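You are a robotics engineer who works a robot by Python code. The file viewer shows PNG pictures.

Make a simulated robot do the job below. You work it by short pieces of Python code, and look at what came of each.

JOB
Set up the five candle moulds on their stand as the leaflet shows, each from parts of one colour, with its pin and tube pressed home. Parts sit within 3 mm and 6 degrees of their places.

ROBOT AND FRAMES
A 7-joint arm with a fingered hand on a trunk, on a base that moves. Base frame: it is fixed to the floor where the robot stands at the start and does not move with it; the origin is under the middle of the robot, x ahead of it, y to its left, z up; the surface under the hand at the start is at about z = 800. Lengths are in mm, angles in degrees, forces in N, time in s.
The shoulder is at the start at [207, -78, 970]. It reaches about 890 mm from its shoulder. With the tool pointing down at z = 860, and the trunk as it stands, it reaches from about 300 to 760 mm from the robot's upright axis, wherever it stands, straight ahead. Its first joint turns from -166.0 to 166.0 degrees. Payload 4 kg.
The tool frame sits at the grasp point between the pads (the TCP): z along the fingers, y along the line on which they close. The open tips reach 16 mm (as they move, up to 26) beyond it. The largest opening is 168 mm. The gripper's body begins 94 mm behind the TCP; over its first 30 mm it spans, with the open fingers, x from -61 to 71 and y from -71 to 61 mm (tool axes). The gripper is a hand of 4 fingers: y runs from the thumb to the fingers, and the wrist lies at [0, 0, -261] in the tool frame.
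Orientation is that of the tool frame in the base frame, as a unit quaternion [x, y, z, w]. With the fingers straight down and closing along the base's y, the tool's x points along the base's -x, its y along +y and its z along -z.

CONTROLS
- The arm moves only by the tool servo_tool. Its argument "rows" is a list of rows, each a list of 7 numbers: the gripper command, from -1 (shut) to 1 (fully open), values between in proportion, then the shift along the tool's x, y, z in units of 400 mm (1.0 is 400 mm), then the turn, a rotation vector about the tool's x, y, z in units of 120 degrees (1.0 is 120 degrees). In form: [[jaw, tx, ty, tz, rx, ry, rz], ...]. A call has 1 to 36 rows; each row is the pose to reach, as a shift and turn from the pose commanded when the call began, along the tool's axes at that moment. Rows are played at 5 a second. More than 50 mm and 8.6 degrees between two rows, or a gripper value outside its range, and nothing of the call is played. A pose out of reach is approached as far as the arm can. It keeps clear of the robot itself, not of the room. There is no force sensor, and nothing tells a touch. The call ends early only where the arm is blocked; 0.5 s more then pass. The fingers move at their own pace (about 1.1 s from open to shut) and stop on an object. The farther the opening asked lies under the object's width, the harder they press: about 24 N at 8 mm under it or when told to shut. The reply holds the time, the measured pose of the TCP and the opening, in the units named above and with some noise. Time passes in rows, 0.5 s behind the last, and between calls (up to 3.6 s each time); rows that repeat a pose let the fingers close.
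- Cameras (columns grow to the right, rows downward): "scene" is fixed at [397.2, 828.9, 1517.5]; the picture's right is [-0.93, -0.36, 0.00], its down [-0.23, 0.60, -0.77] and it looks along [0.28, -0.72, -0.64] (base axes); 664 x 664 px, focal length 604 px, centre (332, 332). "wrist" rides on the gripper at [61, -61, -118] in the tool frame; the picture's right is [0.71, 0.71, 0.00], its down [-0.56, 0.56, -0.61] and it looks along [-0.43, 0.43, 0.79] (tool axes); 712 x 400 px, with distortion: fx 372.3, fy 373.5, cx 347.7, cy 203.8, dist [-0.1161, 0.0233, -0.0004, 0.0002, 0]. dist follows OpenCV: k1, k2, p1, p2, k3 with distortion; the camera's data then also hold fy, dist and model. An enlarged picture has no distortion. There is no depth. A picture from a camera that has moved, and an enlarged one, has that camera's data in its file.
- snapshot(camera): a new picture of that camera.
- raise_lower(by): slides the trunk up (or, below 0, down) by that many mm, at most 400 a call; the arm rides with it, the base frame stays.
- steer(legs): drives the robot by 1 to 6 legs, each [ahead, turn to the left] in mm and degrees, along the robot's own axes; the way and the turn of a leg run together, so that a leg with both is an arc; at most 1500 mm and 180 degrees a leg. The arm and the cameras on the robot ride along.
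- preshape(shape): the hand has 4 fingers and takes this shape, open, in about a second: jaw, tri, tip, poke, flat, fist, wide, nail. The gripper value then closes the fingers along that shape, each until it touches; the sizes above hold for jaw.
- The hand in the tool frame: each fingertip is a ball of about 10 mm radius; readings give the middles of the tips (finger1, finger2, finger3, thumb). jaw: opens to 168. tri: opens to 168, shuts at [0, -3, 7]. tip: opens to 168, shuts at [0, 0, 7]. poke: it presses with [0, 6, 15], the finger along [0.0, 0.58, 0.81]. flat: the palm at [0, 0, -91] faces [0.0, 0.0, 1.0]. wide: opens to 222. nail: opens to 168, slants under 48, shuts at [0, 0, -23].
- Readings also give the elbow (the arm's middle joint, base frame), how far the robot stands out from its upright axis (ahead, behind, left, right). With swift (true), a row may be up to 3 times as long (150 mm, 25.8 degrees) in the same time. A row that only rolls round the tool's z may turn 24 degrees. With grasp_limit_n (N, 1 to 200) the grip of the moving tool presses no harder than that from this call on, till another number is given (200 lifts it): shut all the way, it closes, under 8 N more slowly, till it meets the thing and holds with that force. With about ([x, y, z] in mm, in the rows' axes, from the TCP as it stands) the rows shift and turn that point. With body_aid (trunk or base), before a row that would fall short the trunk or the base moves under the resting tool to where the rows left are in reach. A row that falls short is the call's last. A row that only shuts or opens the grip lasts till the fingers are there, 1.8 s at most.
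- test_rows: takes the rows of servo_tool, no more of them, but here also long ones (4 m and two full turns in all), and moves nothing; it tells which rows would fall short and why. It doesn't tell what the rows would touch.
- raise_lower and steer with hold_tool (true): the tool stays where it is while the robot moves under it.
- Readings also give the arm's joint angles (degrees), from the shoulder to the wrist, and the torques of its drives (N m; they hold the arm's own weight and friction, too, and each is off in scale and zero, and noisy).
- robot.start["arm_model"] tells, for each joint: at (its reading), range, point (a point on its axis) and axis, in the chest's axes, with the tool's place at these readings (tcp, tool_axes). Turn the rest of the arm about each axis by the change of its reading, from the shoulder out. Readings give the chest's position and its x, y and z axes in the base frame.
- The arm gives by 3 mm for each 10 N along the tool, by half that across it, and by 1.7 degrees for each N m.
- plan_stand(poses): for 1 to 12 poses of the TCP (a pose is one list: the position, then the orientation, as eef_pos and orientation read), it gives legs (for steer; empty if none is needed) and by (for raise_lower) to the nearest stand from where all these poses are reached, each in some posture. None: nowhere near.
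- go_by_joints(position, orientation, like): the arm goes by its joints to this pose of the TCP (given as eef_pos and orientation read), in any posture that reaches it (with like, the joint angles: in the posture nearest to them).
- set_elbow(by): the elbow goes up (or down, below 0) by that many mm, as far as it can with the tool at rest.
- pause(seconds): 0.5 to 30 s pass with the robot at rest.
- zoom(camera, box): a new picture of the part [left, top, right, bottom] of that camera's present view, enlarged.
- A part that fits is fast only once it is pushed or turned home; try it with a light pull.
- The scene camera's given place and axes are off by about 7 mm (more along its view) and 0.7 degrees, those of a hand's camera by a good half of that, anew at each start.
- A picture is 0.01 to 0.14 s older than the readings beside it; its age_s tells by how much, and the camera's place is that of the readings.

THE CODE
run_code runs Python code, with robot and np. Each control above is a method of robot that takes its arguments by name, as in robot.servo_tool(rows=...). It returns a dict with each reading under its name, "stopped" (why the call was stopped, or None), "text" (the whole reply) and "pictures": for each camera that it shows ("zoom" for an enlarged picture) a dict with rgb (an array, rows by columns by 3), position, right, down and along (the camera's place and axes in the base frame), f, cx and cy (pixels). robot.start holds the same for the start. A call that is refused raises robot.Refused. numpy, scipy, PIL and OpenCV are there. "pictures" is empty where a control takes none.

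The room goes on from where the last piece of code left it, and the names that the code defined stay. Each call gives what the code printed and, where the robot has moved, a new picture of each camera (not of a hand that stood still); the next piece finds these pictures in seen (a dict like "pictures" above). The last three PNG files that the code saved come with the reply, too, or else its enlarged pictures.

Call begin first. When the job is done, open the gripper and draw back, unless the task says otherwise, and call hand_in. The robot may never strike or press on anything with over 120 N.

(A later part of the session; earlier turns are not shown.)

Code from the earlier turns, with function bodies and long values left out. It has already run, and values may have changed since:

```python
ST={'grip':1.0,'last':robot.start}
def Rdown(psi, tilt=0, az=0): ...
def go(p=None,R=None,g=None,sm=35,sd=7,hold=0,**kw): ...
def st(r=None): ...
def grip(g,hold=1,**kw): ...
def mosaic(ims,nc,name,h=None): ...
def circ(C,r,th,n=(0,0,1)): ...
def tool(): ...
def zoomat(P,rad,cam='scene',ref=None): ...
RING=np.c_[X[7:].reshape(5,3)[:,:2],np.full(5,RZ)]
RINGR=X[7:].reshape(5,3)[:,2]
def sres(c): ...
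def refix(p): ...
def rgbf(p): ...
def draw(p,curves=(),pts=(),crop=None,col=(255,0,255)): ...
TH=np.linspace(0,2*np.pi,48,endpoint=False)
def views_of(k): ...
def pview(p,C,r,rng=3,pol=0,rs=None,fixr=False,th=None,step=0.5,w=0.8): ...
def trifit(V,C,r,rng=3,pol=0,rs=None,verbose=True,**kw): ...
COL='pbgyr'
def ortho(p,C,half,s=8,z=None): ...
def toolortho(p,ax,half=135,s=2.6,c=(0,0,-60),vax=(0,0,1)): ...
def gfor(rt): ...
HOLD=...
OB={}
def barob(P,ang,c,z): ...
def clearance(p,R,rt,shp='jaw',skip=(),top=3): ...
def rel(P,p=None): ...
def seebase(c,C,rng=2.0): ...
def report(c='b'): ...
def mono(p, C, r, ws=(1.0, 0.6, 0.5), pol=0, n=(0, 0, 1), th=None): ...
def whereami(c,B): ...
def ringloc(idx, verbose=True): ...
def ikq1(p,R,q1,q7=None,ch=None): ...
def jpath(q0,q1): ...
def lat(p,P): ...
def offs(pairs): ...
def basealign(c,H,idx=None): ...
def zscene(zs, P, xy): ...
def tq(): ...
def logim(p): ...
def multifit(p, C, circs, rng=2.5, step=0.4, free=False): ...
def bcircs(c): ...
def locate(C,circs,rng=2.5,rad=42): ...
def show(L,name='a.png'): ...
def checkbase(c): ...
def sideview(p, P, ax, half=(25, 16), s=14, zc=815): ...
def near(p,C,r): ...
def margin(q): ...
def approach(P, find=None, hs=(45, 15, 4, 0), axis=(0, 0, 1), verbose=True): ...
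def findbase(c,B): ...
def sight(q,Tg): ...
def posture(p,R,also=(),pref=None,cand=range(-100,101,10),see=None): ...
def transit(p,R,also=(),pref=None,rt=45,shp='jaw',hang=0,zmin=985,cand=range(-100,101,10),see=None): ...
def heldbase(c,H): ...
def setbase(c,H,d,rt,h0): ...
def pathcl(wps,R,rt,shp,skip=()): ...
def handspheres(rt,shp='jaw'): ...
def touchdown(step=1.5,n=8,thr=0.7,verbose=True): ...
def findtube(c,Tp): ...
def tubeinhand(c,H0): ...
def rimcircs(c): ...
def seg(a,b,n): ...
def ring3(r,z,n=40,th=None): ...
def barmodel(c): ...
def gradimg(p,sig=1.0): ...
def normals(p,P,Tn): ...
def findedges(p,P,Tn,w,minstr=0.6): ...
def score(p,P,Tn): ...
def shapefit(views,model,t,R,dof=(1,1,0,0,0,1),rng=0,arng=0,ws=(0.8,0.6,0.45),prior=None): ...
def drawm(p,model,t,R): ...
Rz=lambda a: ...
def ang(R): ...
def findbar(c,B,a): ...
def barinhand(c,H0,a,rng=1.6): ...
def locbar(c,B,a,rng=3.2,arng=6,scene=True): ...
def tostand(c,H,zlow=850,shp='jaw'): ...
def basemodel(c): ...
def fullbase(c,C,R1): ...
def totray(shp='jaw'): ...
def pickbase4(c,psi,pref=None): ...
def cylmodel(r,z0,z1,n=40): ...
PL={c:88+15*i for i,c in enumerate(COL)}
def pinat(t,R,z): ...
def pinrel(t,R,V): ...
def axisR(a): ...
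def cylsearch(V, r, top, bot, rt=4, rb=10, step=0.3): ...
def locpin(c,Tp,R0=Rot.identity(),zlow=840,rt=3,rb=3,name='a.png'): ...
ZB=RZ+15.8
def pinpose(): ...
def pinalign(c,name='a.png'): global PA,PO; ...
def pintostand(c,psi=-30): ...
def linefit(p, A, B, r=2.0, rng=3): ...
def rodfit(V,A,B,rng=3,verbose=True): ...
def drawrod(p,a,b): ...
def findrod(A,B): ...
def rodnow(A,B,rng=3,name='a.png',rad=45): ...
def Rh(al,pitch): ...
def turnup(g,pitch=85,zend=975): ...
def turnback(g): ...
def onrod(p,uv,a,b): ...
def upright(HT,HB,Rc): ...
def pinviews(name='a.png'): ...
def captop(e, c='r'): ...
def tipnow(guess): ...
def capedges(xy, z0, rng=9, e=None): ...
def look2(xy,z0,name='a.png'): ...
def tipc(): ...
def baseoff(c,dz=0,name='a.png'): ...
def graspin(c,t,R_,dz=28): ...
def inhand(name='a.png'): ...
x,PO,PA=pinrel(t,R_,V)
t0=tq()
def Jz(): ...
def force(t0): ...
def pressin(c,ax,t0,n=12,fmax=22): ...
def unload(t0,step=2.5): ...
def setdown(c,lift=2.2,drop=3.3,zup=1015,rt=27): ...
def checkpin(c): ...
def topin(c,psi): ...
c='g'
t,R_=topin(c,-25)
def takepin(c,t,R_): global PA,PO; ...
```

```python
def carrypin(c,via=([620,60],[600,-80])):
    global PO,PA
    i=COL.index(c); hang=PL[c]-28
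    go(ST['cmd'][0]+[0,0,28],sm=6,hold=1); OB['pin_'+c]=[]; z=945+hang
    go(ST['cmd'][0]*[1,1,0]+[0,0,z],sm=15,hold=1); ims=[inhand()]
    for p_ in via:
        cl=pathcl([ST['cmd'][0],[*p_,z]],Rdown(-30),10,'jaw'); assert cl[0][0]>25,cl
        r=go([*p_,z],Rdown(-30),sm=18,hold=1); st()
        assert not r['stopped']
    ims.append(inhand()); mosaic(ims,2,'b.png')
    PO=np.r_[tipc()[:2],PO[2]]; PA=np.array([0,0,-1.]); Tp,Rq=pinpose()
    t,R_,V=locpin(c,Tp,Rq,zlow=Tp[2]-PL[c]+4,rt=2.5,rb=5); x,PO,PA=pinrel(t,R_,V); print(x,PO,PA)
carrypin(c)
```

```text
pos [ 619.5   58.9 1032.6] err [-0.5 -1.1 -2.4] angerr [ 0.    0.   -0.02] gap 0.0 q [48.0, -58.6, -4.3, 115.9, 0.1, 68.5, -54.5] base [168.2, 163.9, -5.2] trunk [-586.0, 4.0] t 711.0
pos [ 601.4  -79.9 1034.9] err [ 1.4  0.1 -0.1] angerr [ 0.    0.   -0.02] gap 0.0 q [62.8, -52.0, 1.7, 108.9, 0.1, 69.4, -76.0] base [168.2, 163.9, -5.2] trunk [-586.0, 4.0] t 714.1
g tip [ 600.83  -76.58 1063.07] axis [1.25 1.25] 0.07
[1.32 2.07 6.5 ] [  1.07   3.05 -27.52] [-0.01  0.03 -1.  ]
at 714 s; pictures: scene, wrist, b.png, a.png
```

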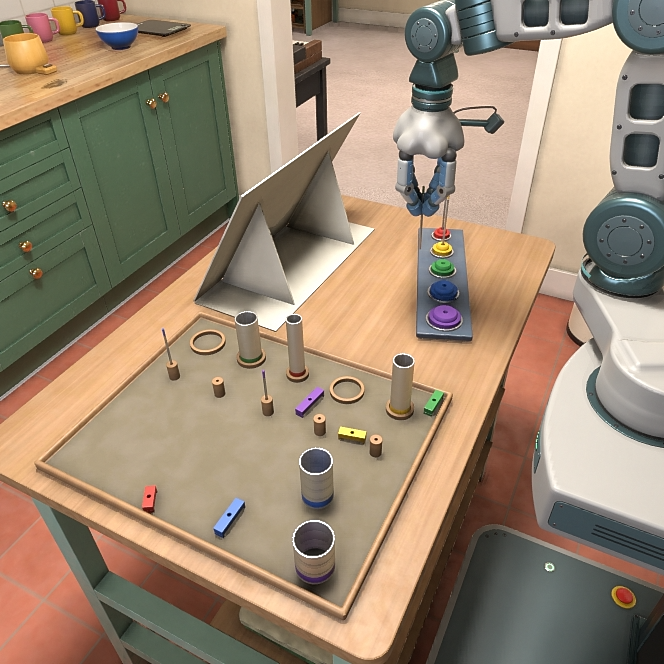

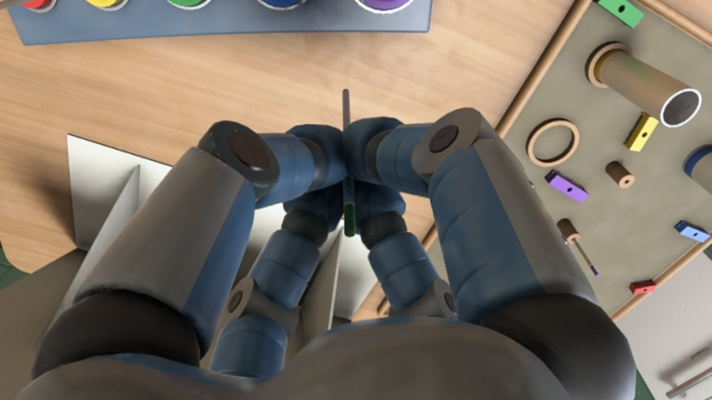

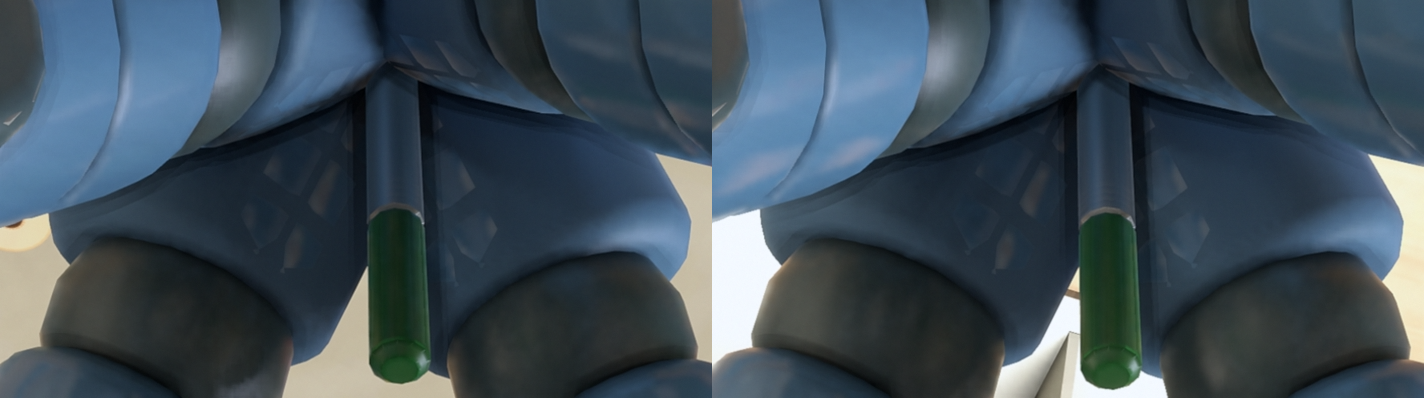

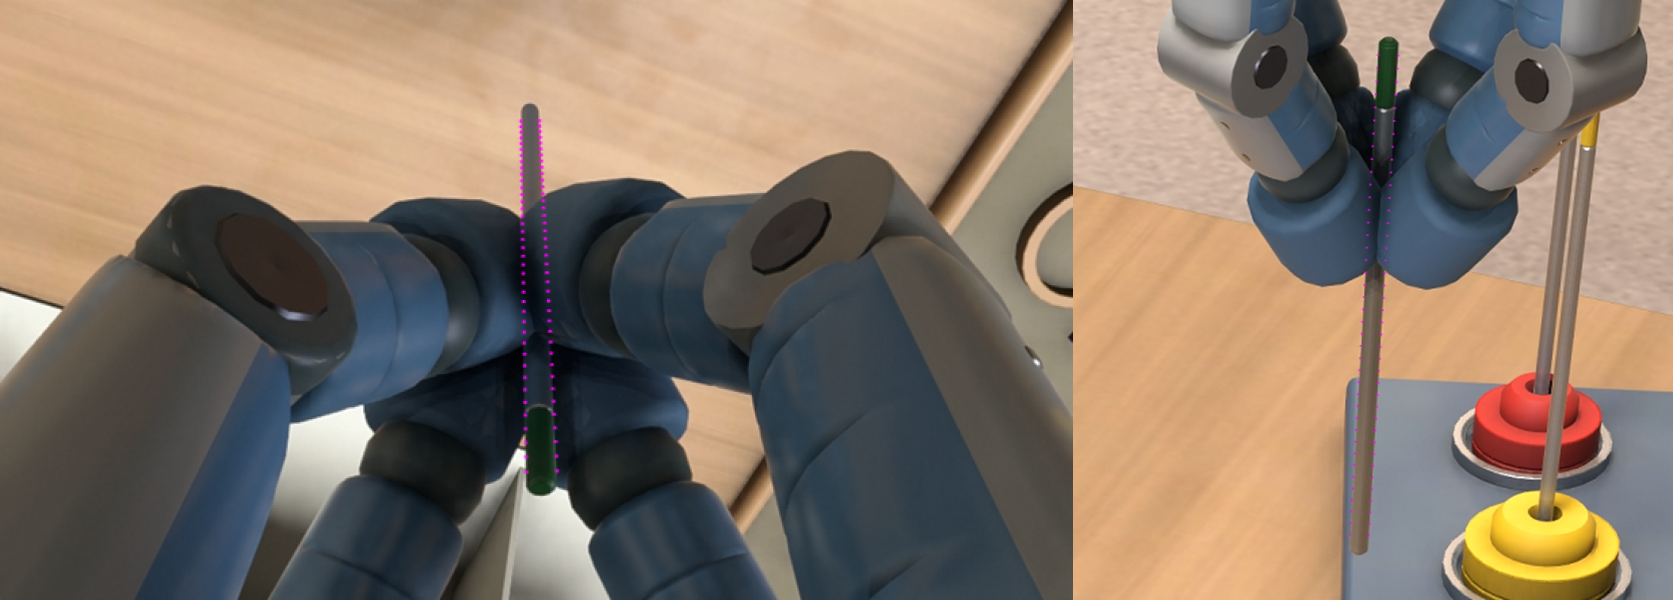

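```python
def overhole(c,h=9):
    i=COL.index(c); C=np.r_[RING[i][:2],ZB]; Rp=Rdown(-30); Bh=PO-PA*PL[c]
    Pp=C+[0,0,h]-Rp.apply(Bh); cl=pathcl([ST['cmd'][0],Pp+[0,0,70],Pp-[0,0,30]],Rp,27,'jaw',skip=('base_'+c,)); print(Pp,cl); assert min(x[0] for x in cl)>12
    go(Pp+[0,0,70],Rp,sm=18,hold=1); go(Pp,sm=12,hold=1); st(); return pinalign(c)
i=COL.index(c); C=np.r_[RING[i][:2],ZB]
d,h,ax=overhole(c)
```

```text
[ 580.99 -219.7   934.76] [(54.6, 'spin_y'), (31.7, 'spin_y')]
pos [ 582.9 -220.3  935.1] err [ 1.91 -0.6   0.34] angerr [ 0.    0.   -0.02] gap 0.0 q [70.2, -40.2, 21.9, 103.6, 0.0, 54.5, -95.1] base [168.2, 163.9, -5.2] trunk [-586.0, 4.0] t 718.5
g tip [ 583.29 -216.59  962.76] axis [1.2  1.27] 0.07
  end [ 1.65 -0.11  9.48] hole w [ 0.89 -0.55] s [ 0.13 -0.07] offset [1.41 0.6 ] 0.06 0.04 0.07
at 718 s; pictures: scene, wrist, a.png, b.png
```

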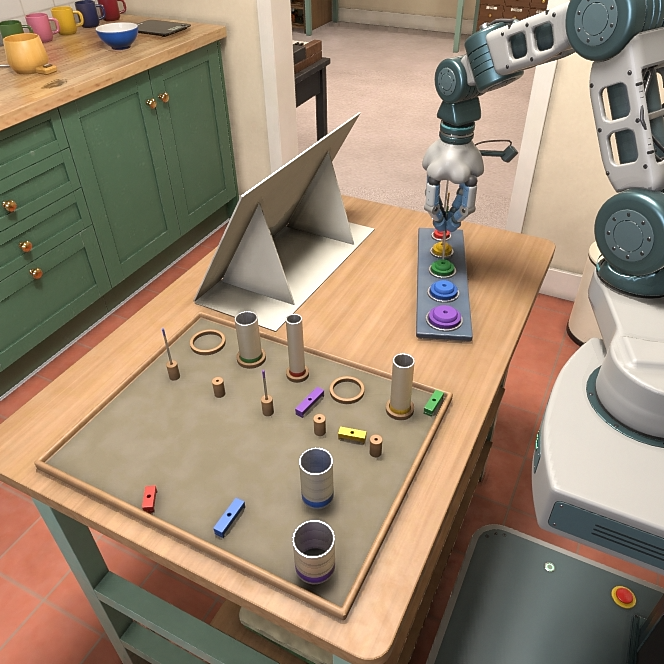

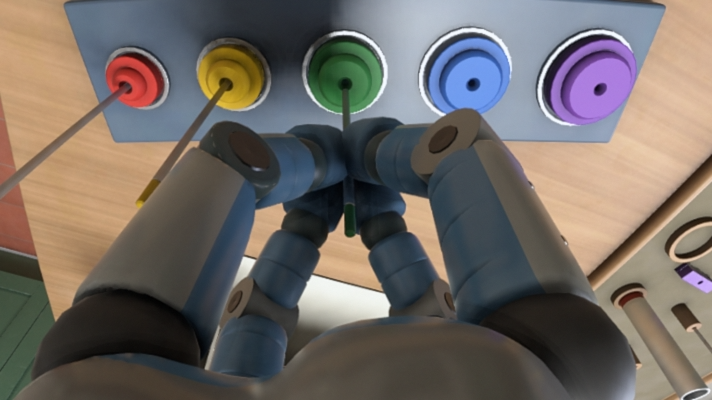

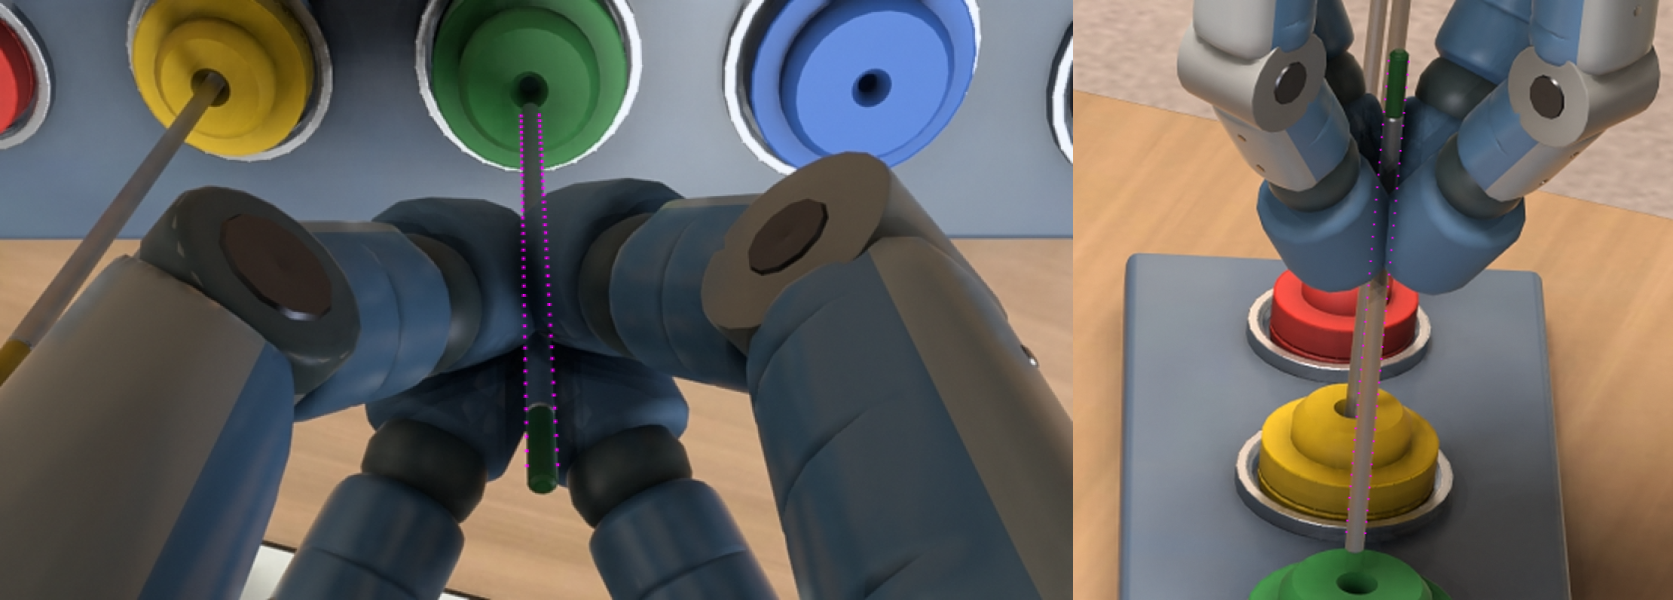

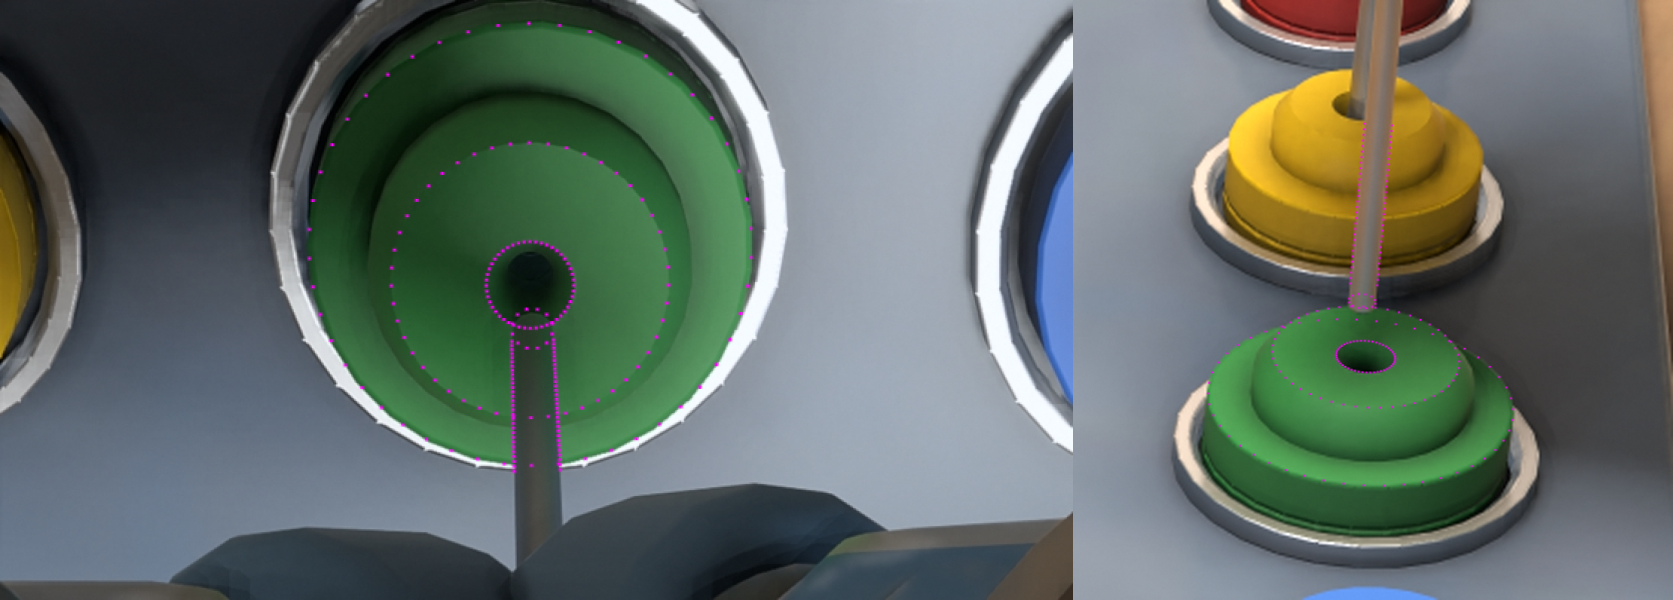

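```python
def intohole(c,d,h):
    global t0
    go(ST['cmd'][0]+np.r_[-d*0.9,-(h-3)],sm=4,hold=1); d,h,ax=pinalign(c); t0=tq()
    if np.linalg.norm(d)<1.8:
        go(ST['cmd'][0]+np.r_[-d*0.7,-(h+6)],sm=3,hold=1); print('F',force(t0)); d,h,ax=pinalign(c)
    return d,h,ax
d,h,ax=intohole(c,d,h)
```

```text
g tip [ 581.55 -216.92  956.81] axis [1.34 1.13] 0.07
  end [-0.41 -0.23  3.53] hole w [ 0.49 -0.14] s [ 0.14 -0.07] offset [-0.57 -0.01] 0.06 0.05 0.05
F -0.3935400405929032
g tip [ 580.58 -216.26  946.26] axis [0.82 1.44] 0.07
  end [-0.25 -0.14 -7.03] hole w [ 0.15 -0.25] s [ 0.14 -0.07] offset [-0.32  0.28] 0.06 0.04 0.06
at 721 s; pictures: scene, wrist, a.png, b.png
```

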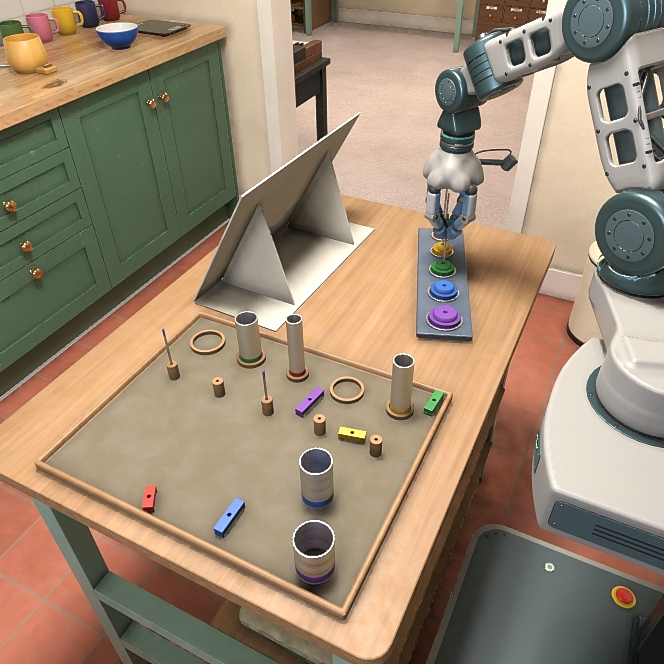

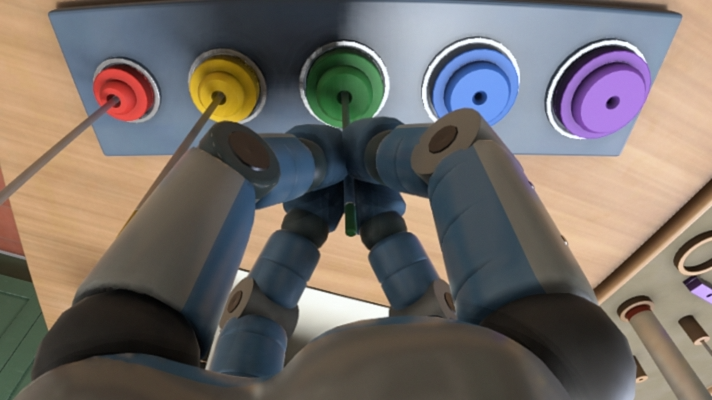

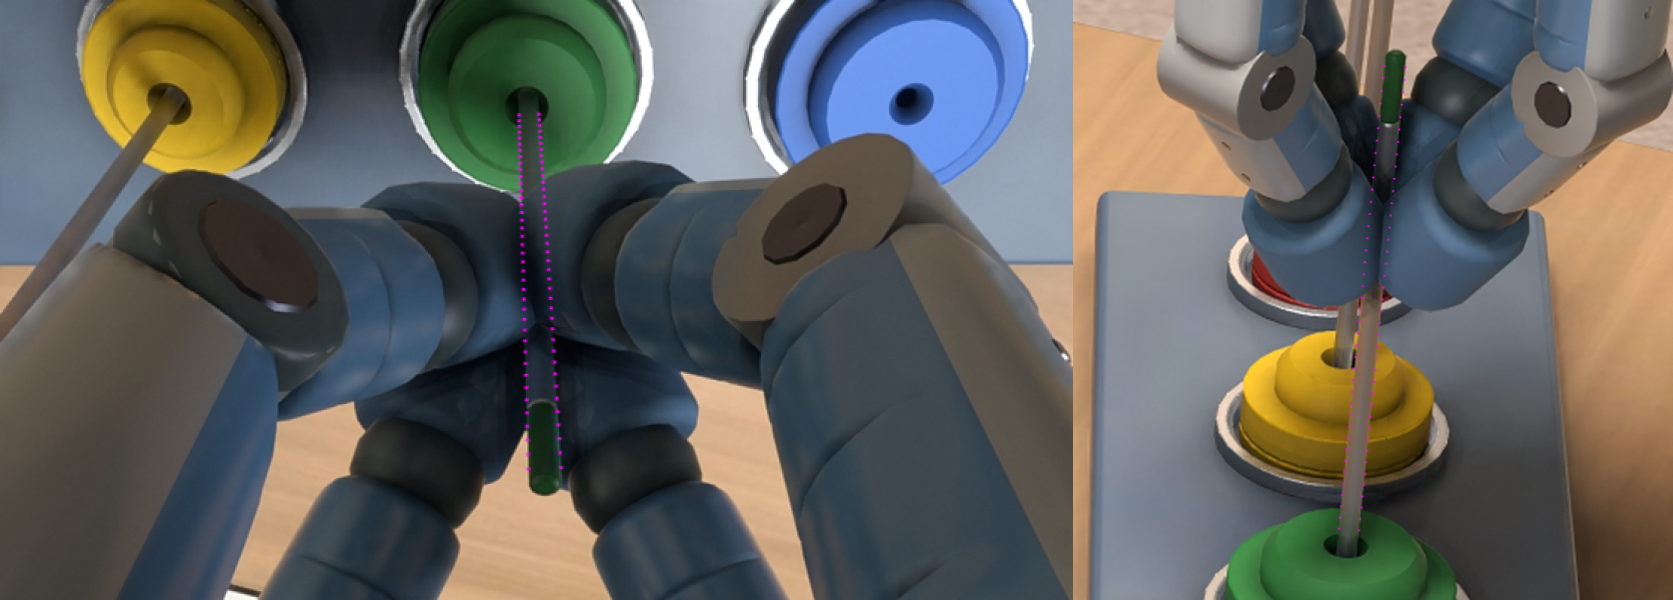

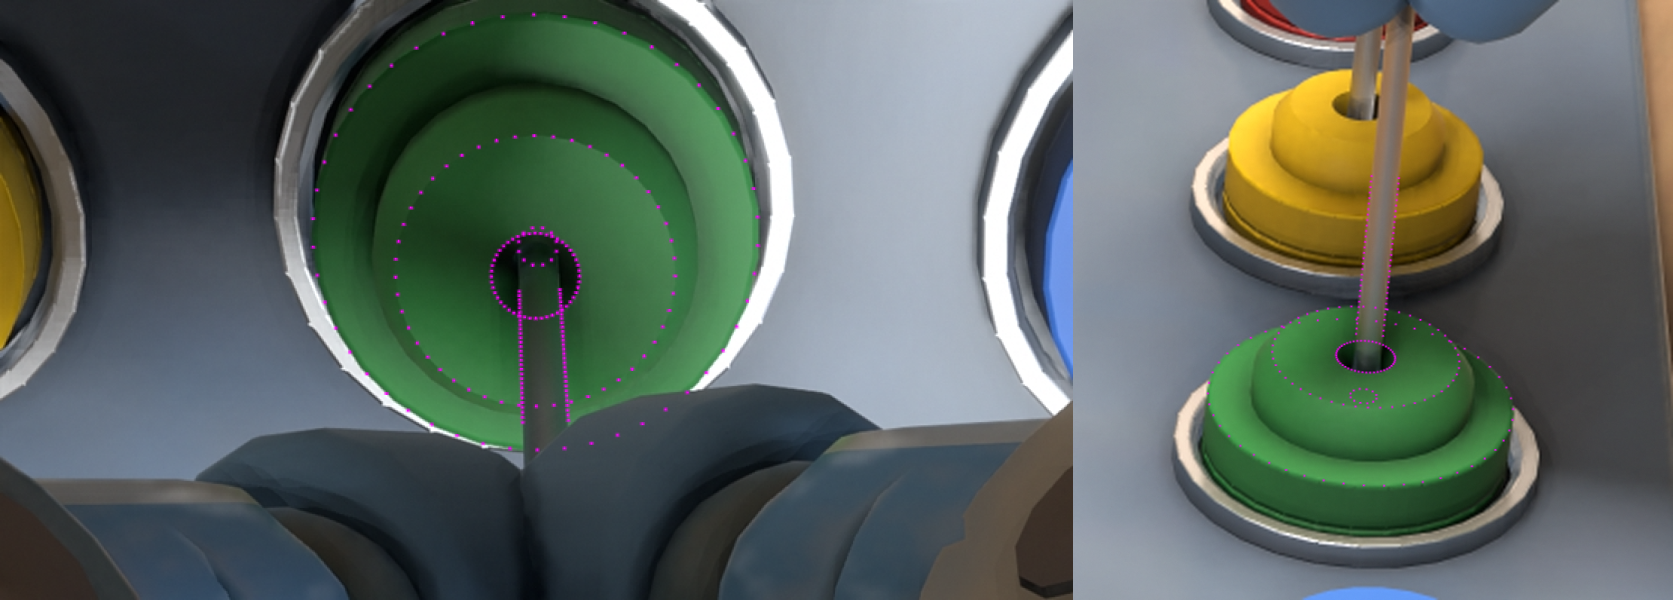

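```python
def pressin(c,ax,t0,n=12,fmax=15.5):
    i=COL.index(c); xy=RING[i][:2]; sh=-ax[:2]*(PL[c]-38); home=953.7-15*(4-i)
    for k in range(n):
        go(ST['cmd'][0]+np.r_[sh/2 if k<2 else [0,0],-2],hold=1); Tp,_=pinpose(); a,b,e=capedges(xy if k>0 else Tp[:2],max(Tp[2]+0.7,home+16),rng=5); F=force(t0)
        print(round(ST['cmd'][0][2],1),tool()[0],'F',round(F,1),'cap vs home',round(b-home,1))
        if abs(F)>fmax: break
    print(ST['last']['fingertips'])
    return b
def pull(c,up=2.8):
    i=COL.index(c); xy=RING[i][:2]; home=953.7-15*(4-i); unload(t0)
    print(capedges(xy,home+16,5)[1]-home); zb0=zoomat(np.r_[xy,ZB],40)
    go(ST['cmd'][0]+[0,0,up],sm=2,hold=1); print(tool()[0],force(t0),capedges(xy,home+18,5)[1]-home)
    zb1=zoomat(np.r_[xy,ZB],40); mosaic([zb0,zb1],2,'a.png')
b=pressin(c,ax,t0); pull(c)
```

```text
916.8 [ 579.68 -220.96  917.19] F -0.1 cap vs home 7.3
914.8 [ 579.66 -220.91  914.74] F -0.5 cap vs home 4.2
912.8 [ 579.01 -221.48  912.99] F -0.5 cap vs home 2.4
910.8 [ 578.77 -221.43  910.72] F -0.4 cap vs home 0.9
908.8 [ 579.24 -222.61  910.57] F 2.7 cap vs home 0.6
906.8 [ 579.93 -222.68  909.93] F 6.4 cap vs home 0.6
904.8 [ 579.74 -223.    909.14] F 8.7 cap vs home 0.8
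902.8 [ 580.56 -222.28  907.51] F 9.5 cap vs home 1.2
900.8 [ 579.69 -222.65  906.3 ] F 11.5 cap vs home 1.1
898.8 [ 580.49 -222.42  904.34] F 11.9 cap vs home 1.1
896.8 [ 580.09 -221.37  902.36] F 11.3 cap vs home 0.8
894.8 [ 580.11 -222.47  899.87] F 9.7 cap vs home 1.1
[[11.3, -0.1, 7.0], [0.0, 9.0, 6.2], [-7.0, -0.3, 6.7], [0.3, -8.1, 7.1]]
  unload 899.1 [ 580.34 -221.79  900.3 ] 2.5
  unload 900.2 [ 580.12 -221.96  900.77] 0.5
1.400000000017826
[ 579.12 -221.94  903.89] -1.0622213034583134 4.700000000016644
at 737 s; pictures: scene, wrist, a.png
```

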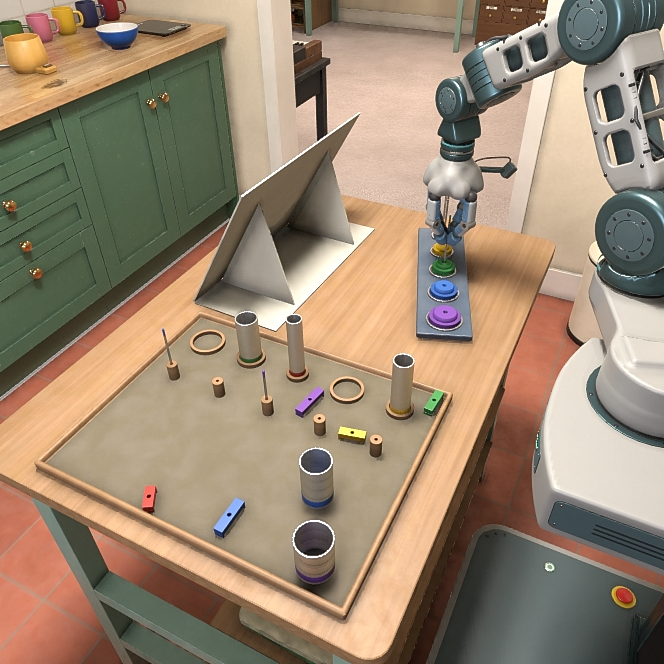

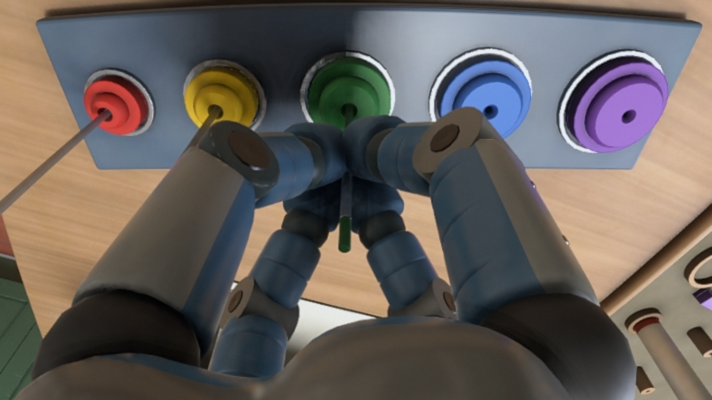

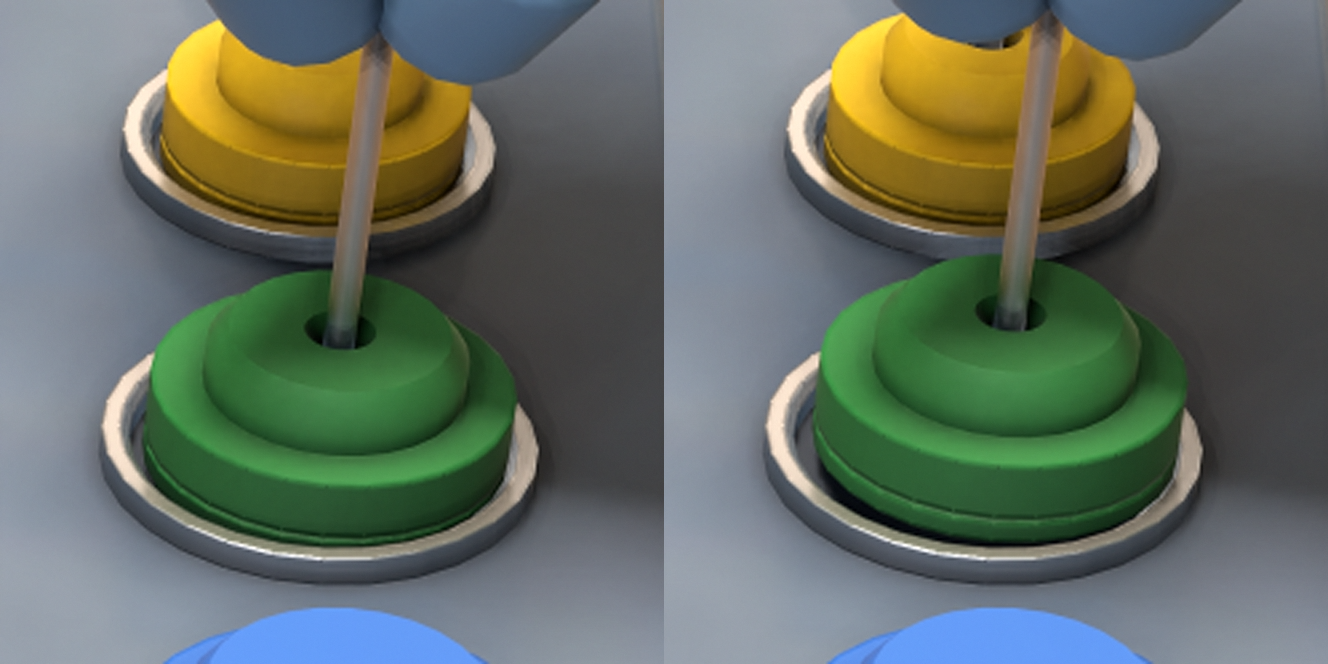

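```python
setdown(c,lift=2.6,drop=3.6); checkpin(c)
```

```text
[1.21 0.09] ring [-1.12 -0.9 ] 0.07 0.12
   [ 0.11 -1.67] ring [-0.06  0.32] 0.16 0.12
off [-0.13 -0.28]
F 1.1635291228621496
[[27.7, -0.2, 7.0], [-0.5, 26.9, 6.3], [-27.1, 0.3, 6.5], [0.0, -27.0, 6.8]]
pos [ 577.5 -220.9 1014.2] err [-1.54  1.21 -0.8 ] angerr [-0.03 -0.11 -0.02] gap 35.4 q [70.2, -39.6, 14.9, 96.3, 0.1, 68.6, -95.7] base [168.2, 163.9, -5.2] trunk [-586.0, 4.0] t 745.0
   [0.63 0.1 ] ring [-0.28 -0.58] 0.1 0.11
   [ 0.66 -2.65] ring [-0.05  0.3 ] 0.21 0.11
base off [ 0.2 -0. ]
g tip [ 581.11 -219.61  939.3 ] axis [1.3  0.03] 0.06
cap -2.349999999979218
at 745 s; pictures: scene, wrist, b.png, a.png
```

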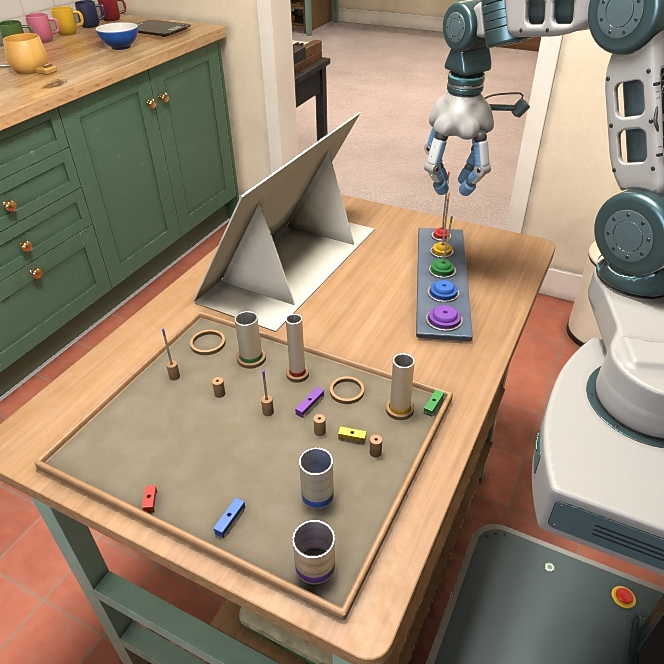

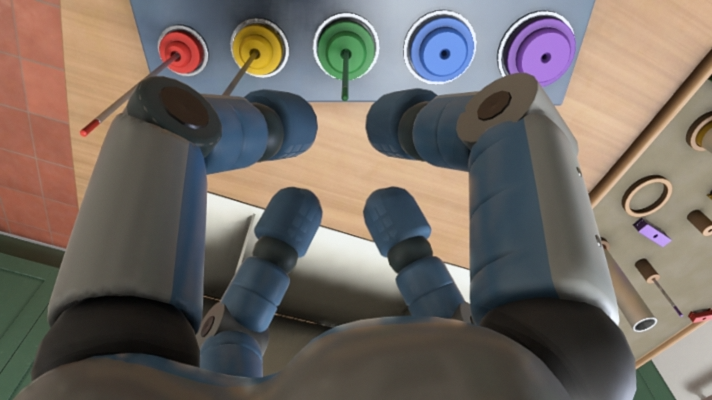

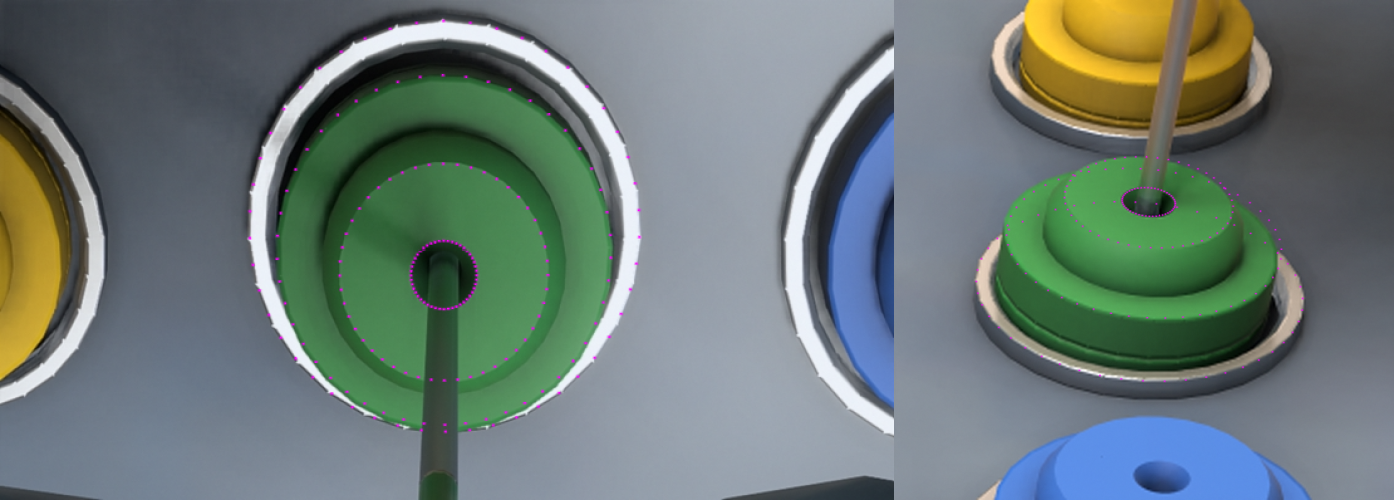

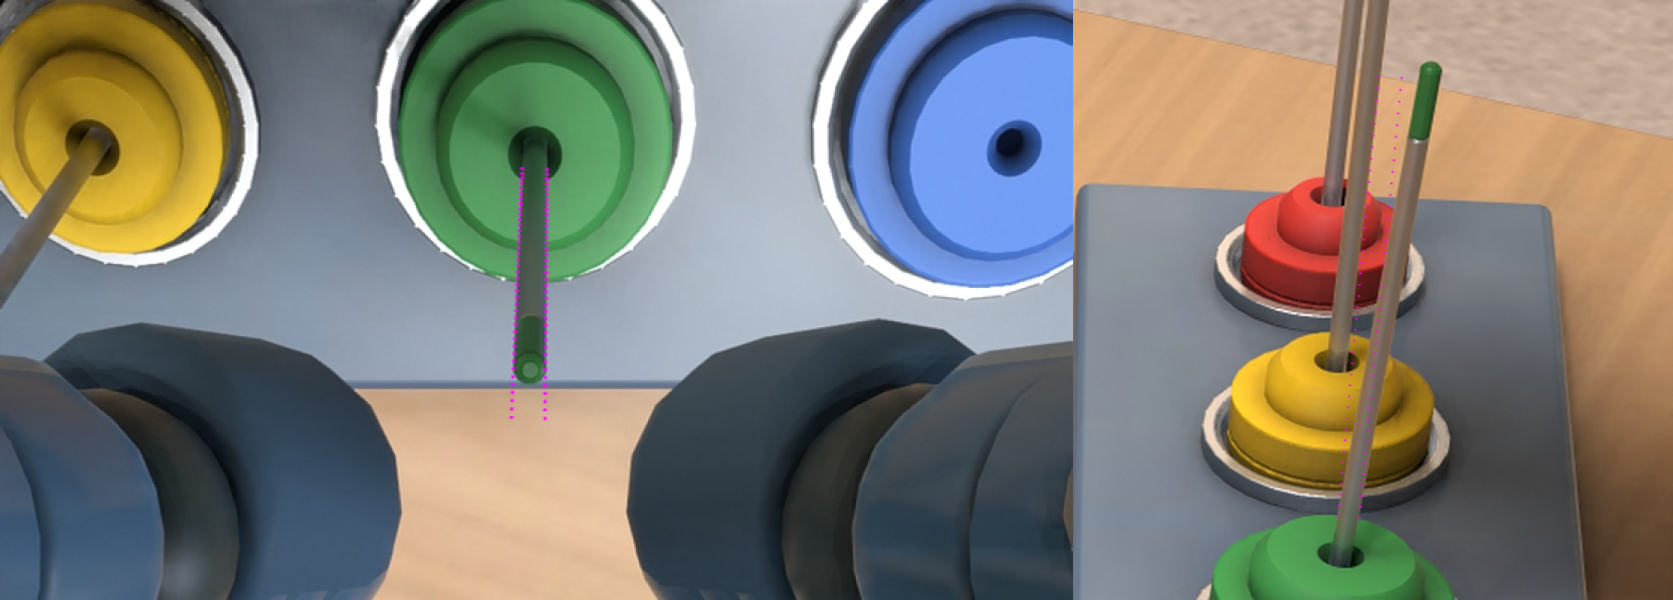

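```python
t,R_,V=locpin(c,np.r_[RING[i][:2]+[-4.5,-1.5],940.5],axisR(np.array([-0.045,-0.012,1])),zlow=845,rt=2.5,rb=2)
print(pinat(t,R_,ZB)-C,pinat(t,R_,816)-C)
mosaic([zoomat(C-[0,0,8],40),zoomat(C-[0,0,8],36,'wrist')],2,'b.png',h=600)
```

```text
g tip [ 574.22 -221.15  940.5 ] axis [-2.9 -0.9] 0.07
[ 0.43 -0.49  0.  ] [  1.41  -0.18 -19.34]
at 745 s; pictures: a.png, b.png
```

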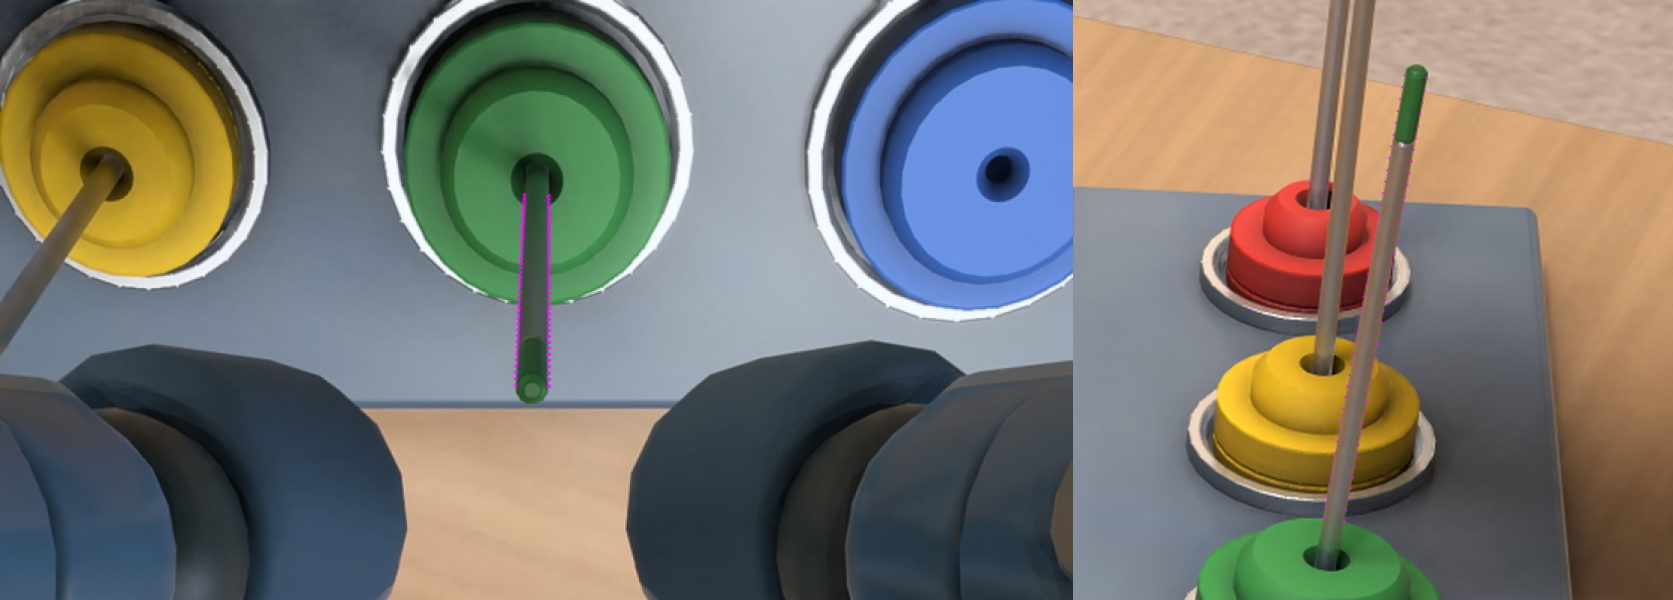

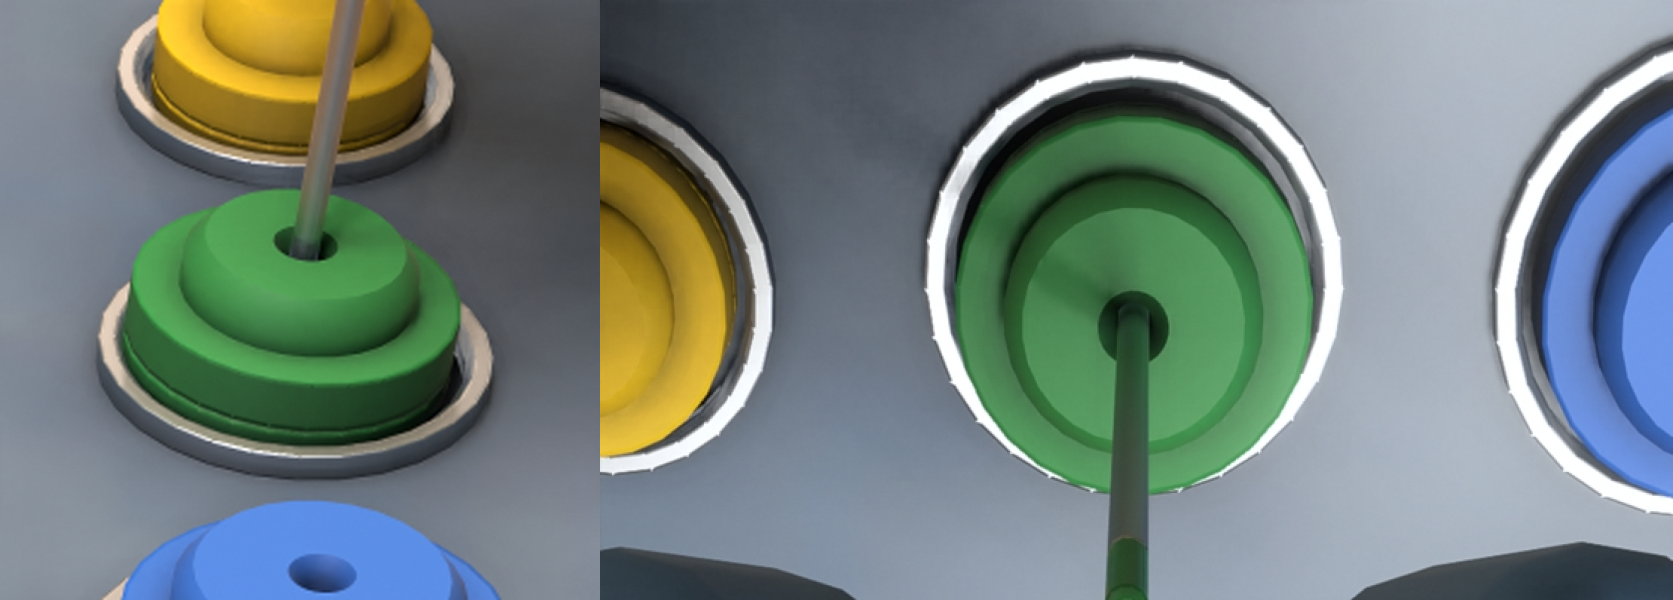

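```python
Rg=R_*Rdown(-30); P=pinat(t,R_,912)-Rg.apply([0.5,0.6,0]); print(P,clearance(P,Rg,27))
go(P+R_.apply([0,0,60]),Rg,sm=12,hold=1); approach(P,hs=(25,8,0),axis=R_.apply([0,0,1])); grip(-1,hold=3,grasp_limit_n=10); print(ST['last']['fingertips'],tipc()); t0=tq()
go(ST['cmd'][0]+[0,0,2],hold=1)
t,R_,V=locpin(c,t+[0,0,2],R_,zlow=842,rt=2.5,rb=2); x,PO,PA=pinrel(t,R_,V); print(x,PO,PA,pinat(t,R_,818)-C)
```

```text
[ 575.8  -221.47  911.99] [(8.5, 'spin_g'), (28.9, 'spin_y'), (58.0, 'base_g')]
 h 25 err [-0.35  0.2  -0.26] seen [0. 0. 0.] tq [-12.62  -4.17   0.08  -0.08]
 h 8 err [ 1.06 -0.93  0.39] seen [0. 0. 0.] tq [-13.05  -4.01   0.08  -0.07]
 h 0 err [0.   0.58 0.49] seen [0. 0. 0.] tq [-13.04  -4.01   0.02  -0.05]
[[9.0, -0.5, 5.9], [0.2, 10.9, 7.3], [-8.6, 0.8, 5.9], [-0.2, -5.7, 7.2]] [0.2  2.6  6.58]
g tip [ 576.52 -218.29  942.5 ] axis [-2.01  2.02] 0.08
[-0.79  1.68  6.5 ] [ -0.26   3.53 -27.17] [ 0.02  0.05 -1.  ] [  1.78  -3.67 -17.34]
at 752 s; pictures: scene, wrist, a.png
```

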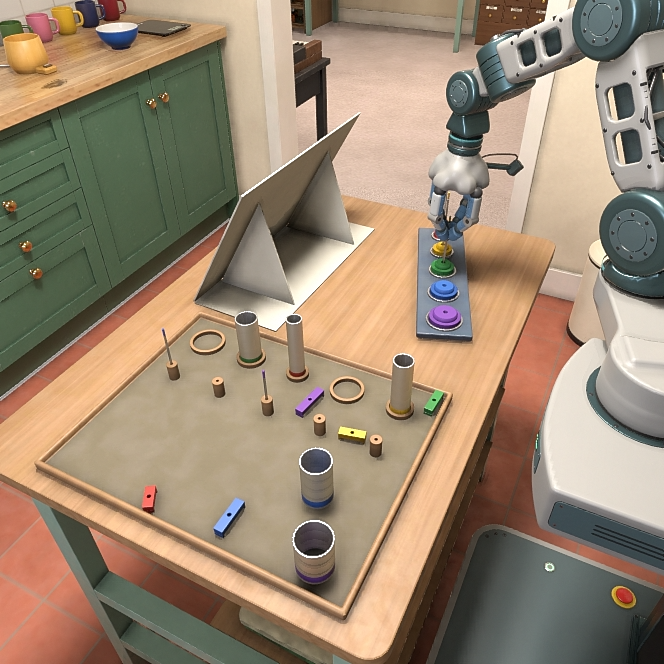

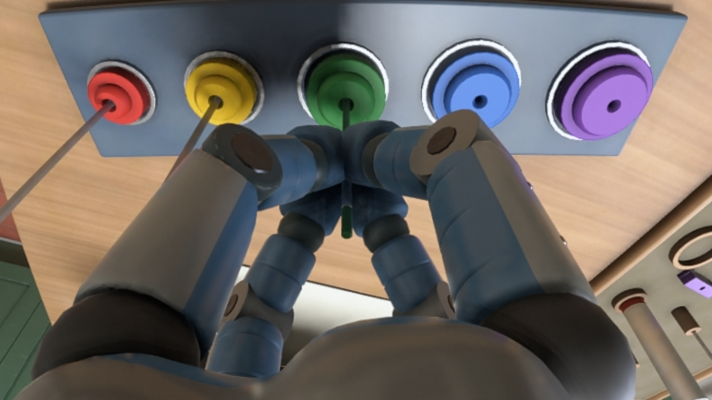

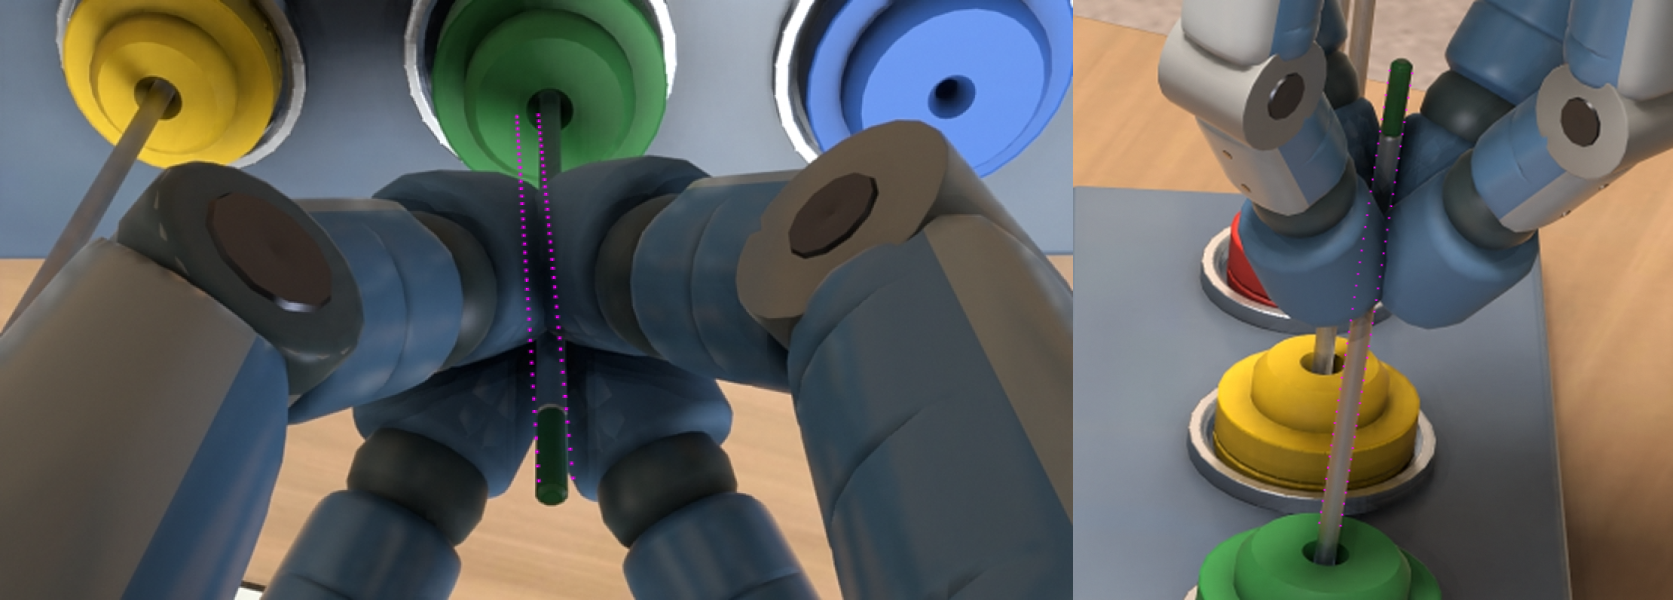

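```python
def hang(c,lift,cap0=None,name='a.png'):
    i=COL.index(c); C=np.r_[RING[i][:2],ZB+lift]; cs=bcircs(c)[:2]; out=[];ims=[]
    for p in(zoomat(C-[0,0,8],38-3*i,'wrist'),zoomat(C-[0,0,8],45-2*i)):
        a,ea=multifit(p,C,cs,3); b,eb=multifit(p,RING[i],[(RINGR[i],0)],1.5); out.append((p,a,b)); ims.append(draw(p,[circ(a+[0,0,d],r,TH) for r,d in cs]+[circ(b,RINGR[i],TH)]))
    d=offs(out); zt=969.3-15*(4-i)+lift
    if cap0 is None: tt,RT=tool(); cap0=(tt+RT.apply(tipc()))[:2]
    A=np.r_[cap0,zt-2]; B=np.r_[cap0,zt-18]; V=[zoomat(A-[0,0,8],16,'wrist'),zoomat(A-[0,0,8],40)]; a,b=rodfit(V,A,B,3,verbose=False); m=(a+b)/2
    ims+=[drawrod(p,a,b) for p in V]; mosaic(ims,2,name,h=400)
    dc=offs([(V[0],m,out[0][2]*[1,1,0]+[0,0,m[2]]),(V[1],m,out[1][2]*[1,1,0]+[0,0,m[2]])]); tl=(dc-d)/(m[2]-C[2])
    print('hole',d,'cap',dc,'tilt deg',np.degrees(tl),'foot',d-19*tl); return d-19*tl,tl
foot,tl=hang(c,2.5,t[:2]+[0,-0.5])
```

```text
hole [0.2  1.98] cap [-2.47  0.79] tilt deg [-1.63 -0.72] foot [0.74 2.21]
at 752 s; pictures: a.png
```

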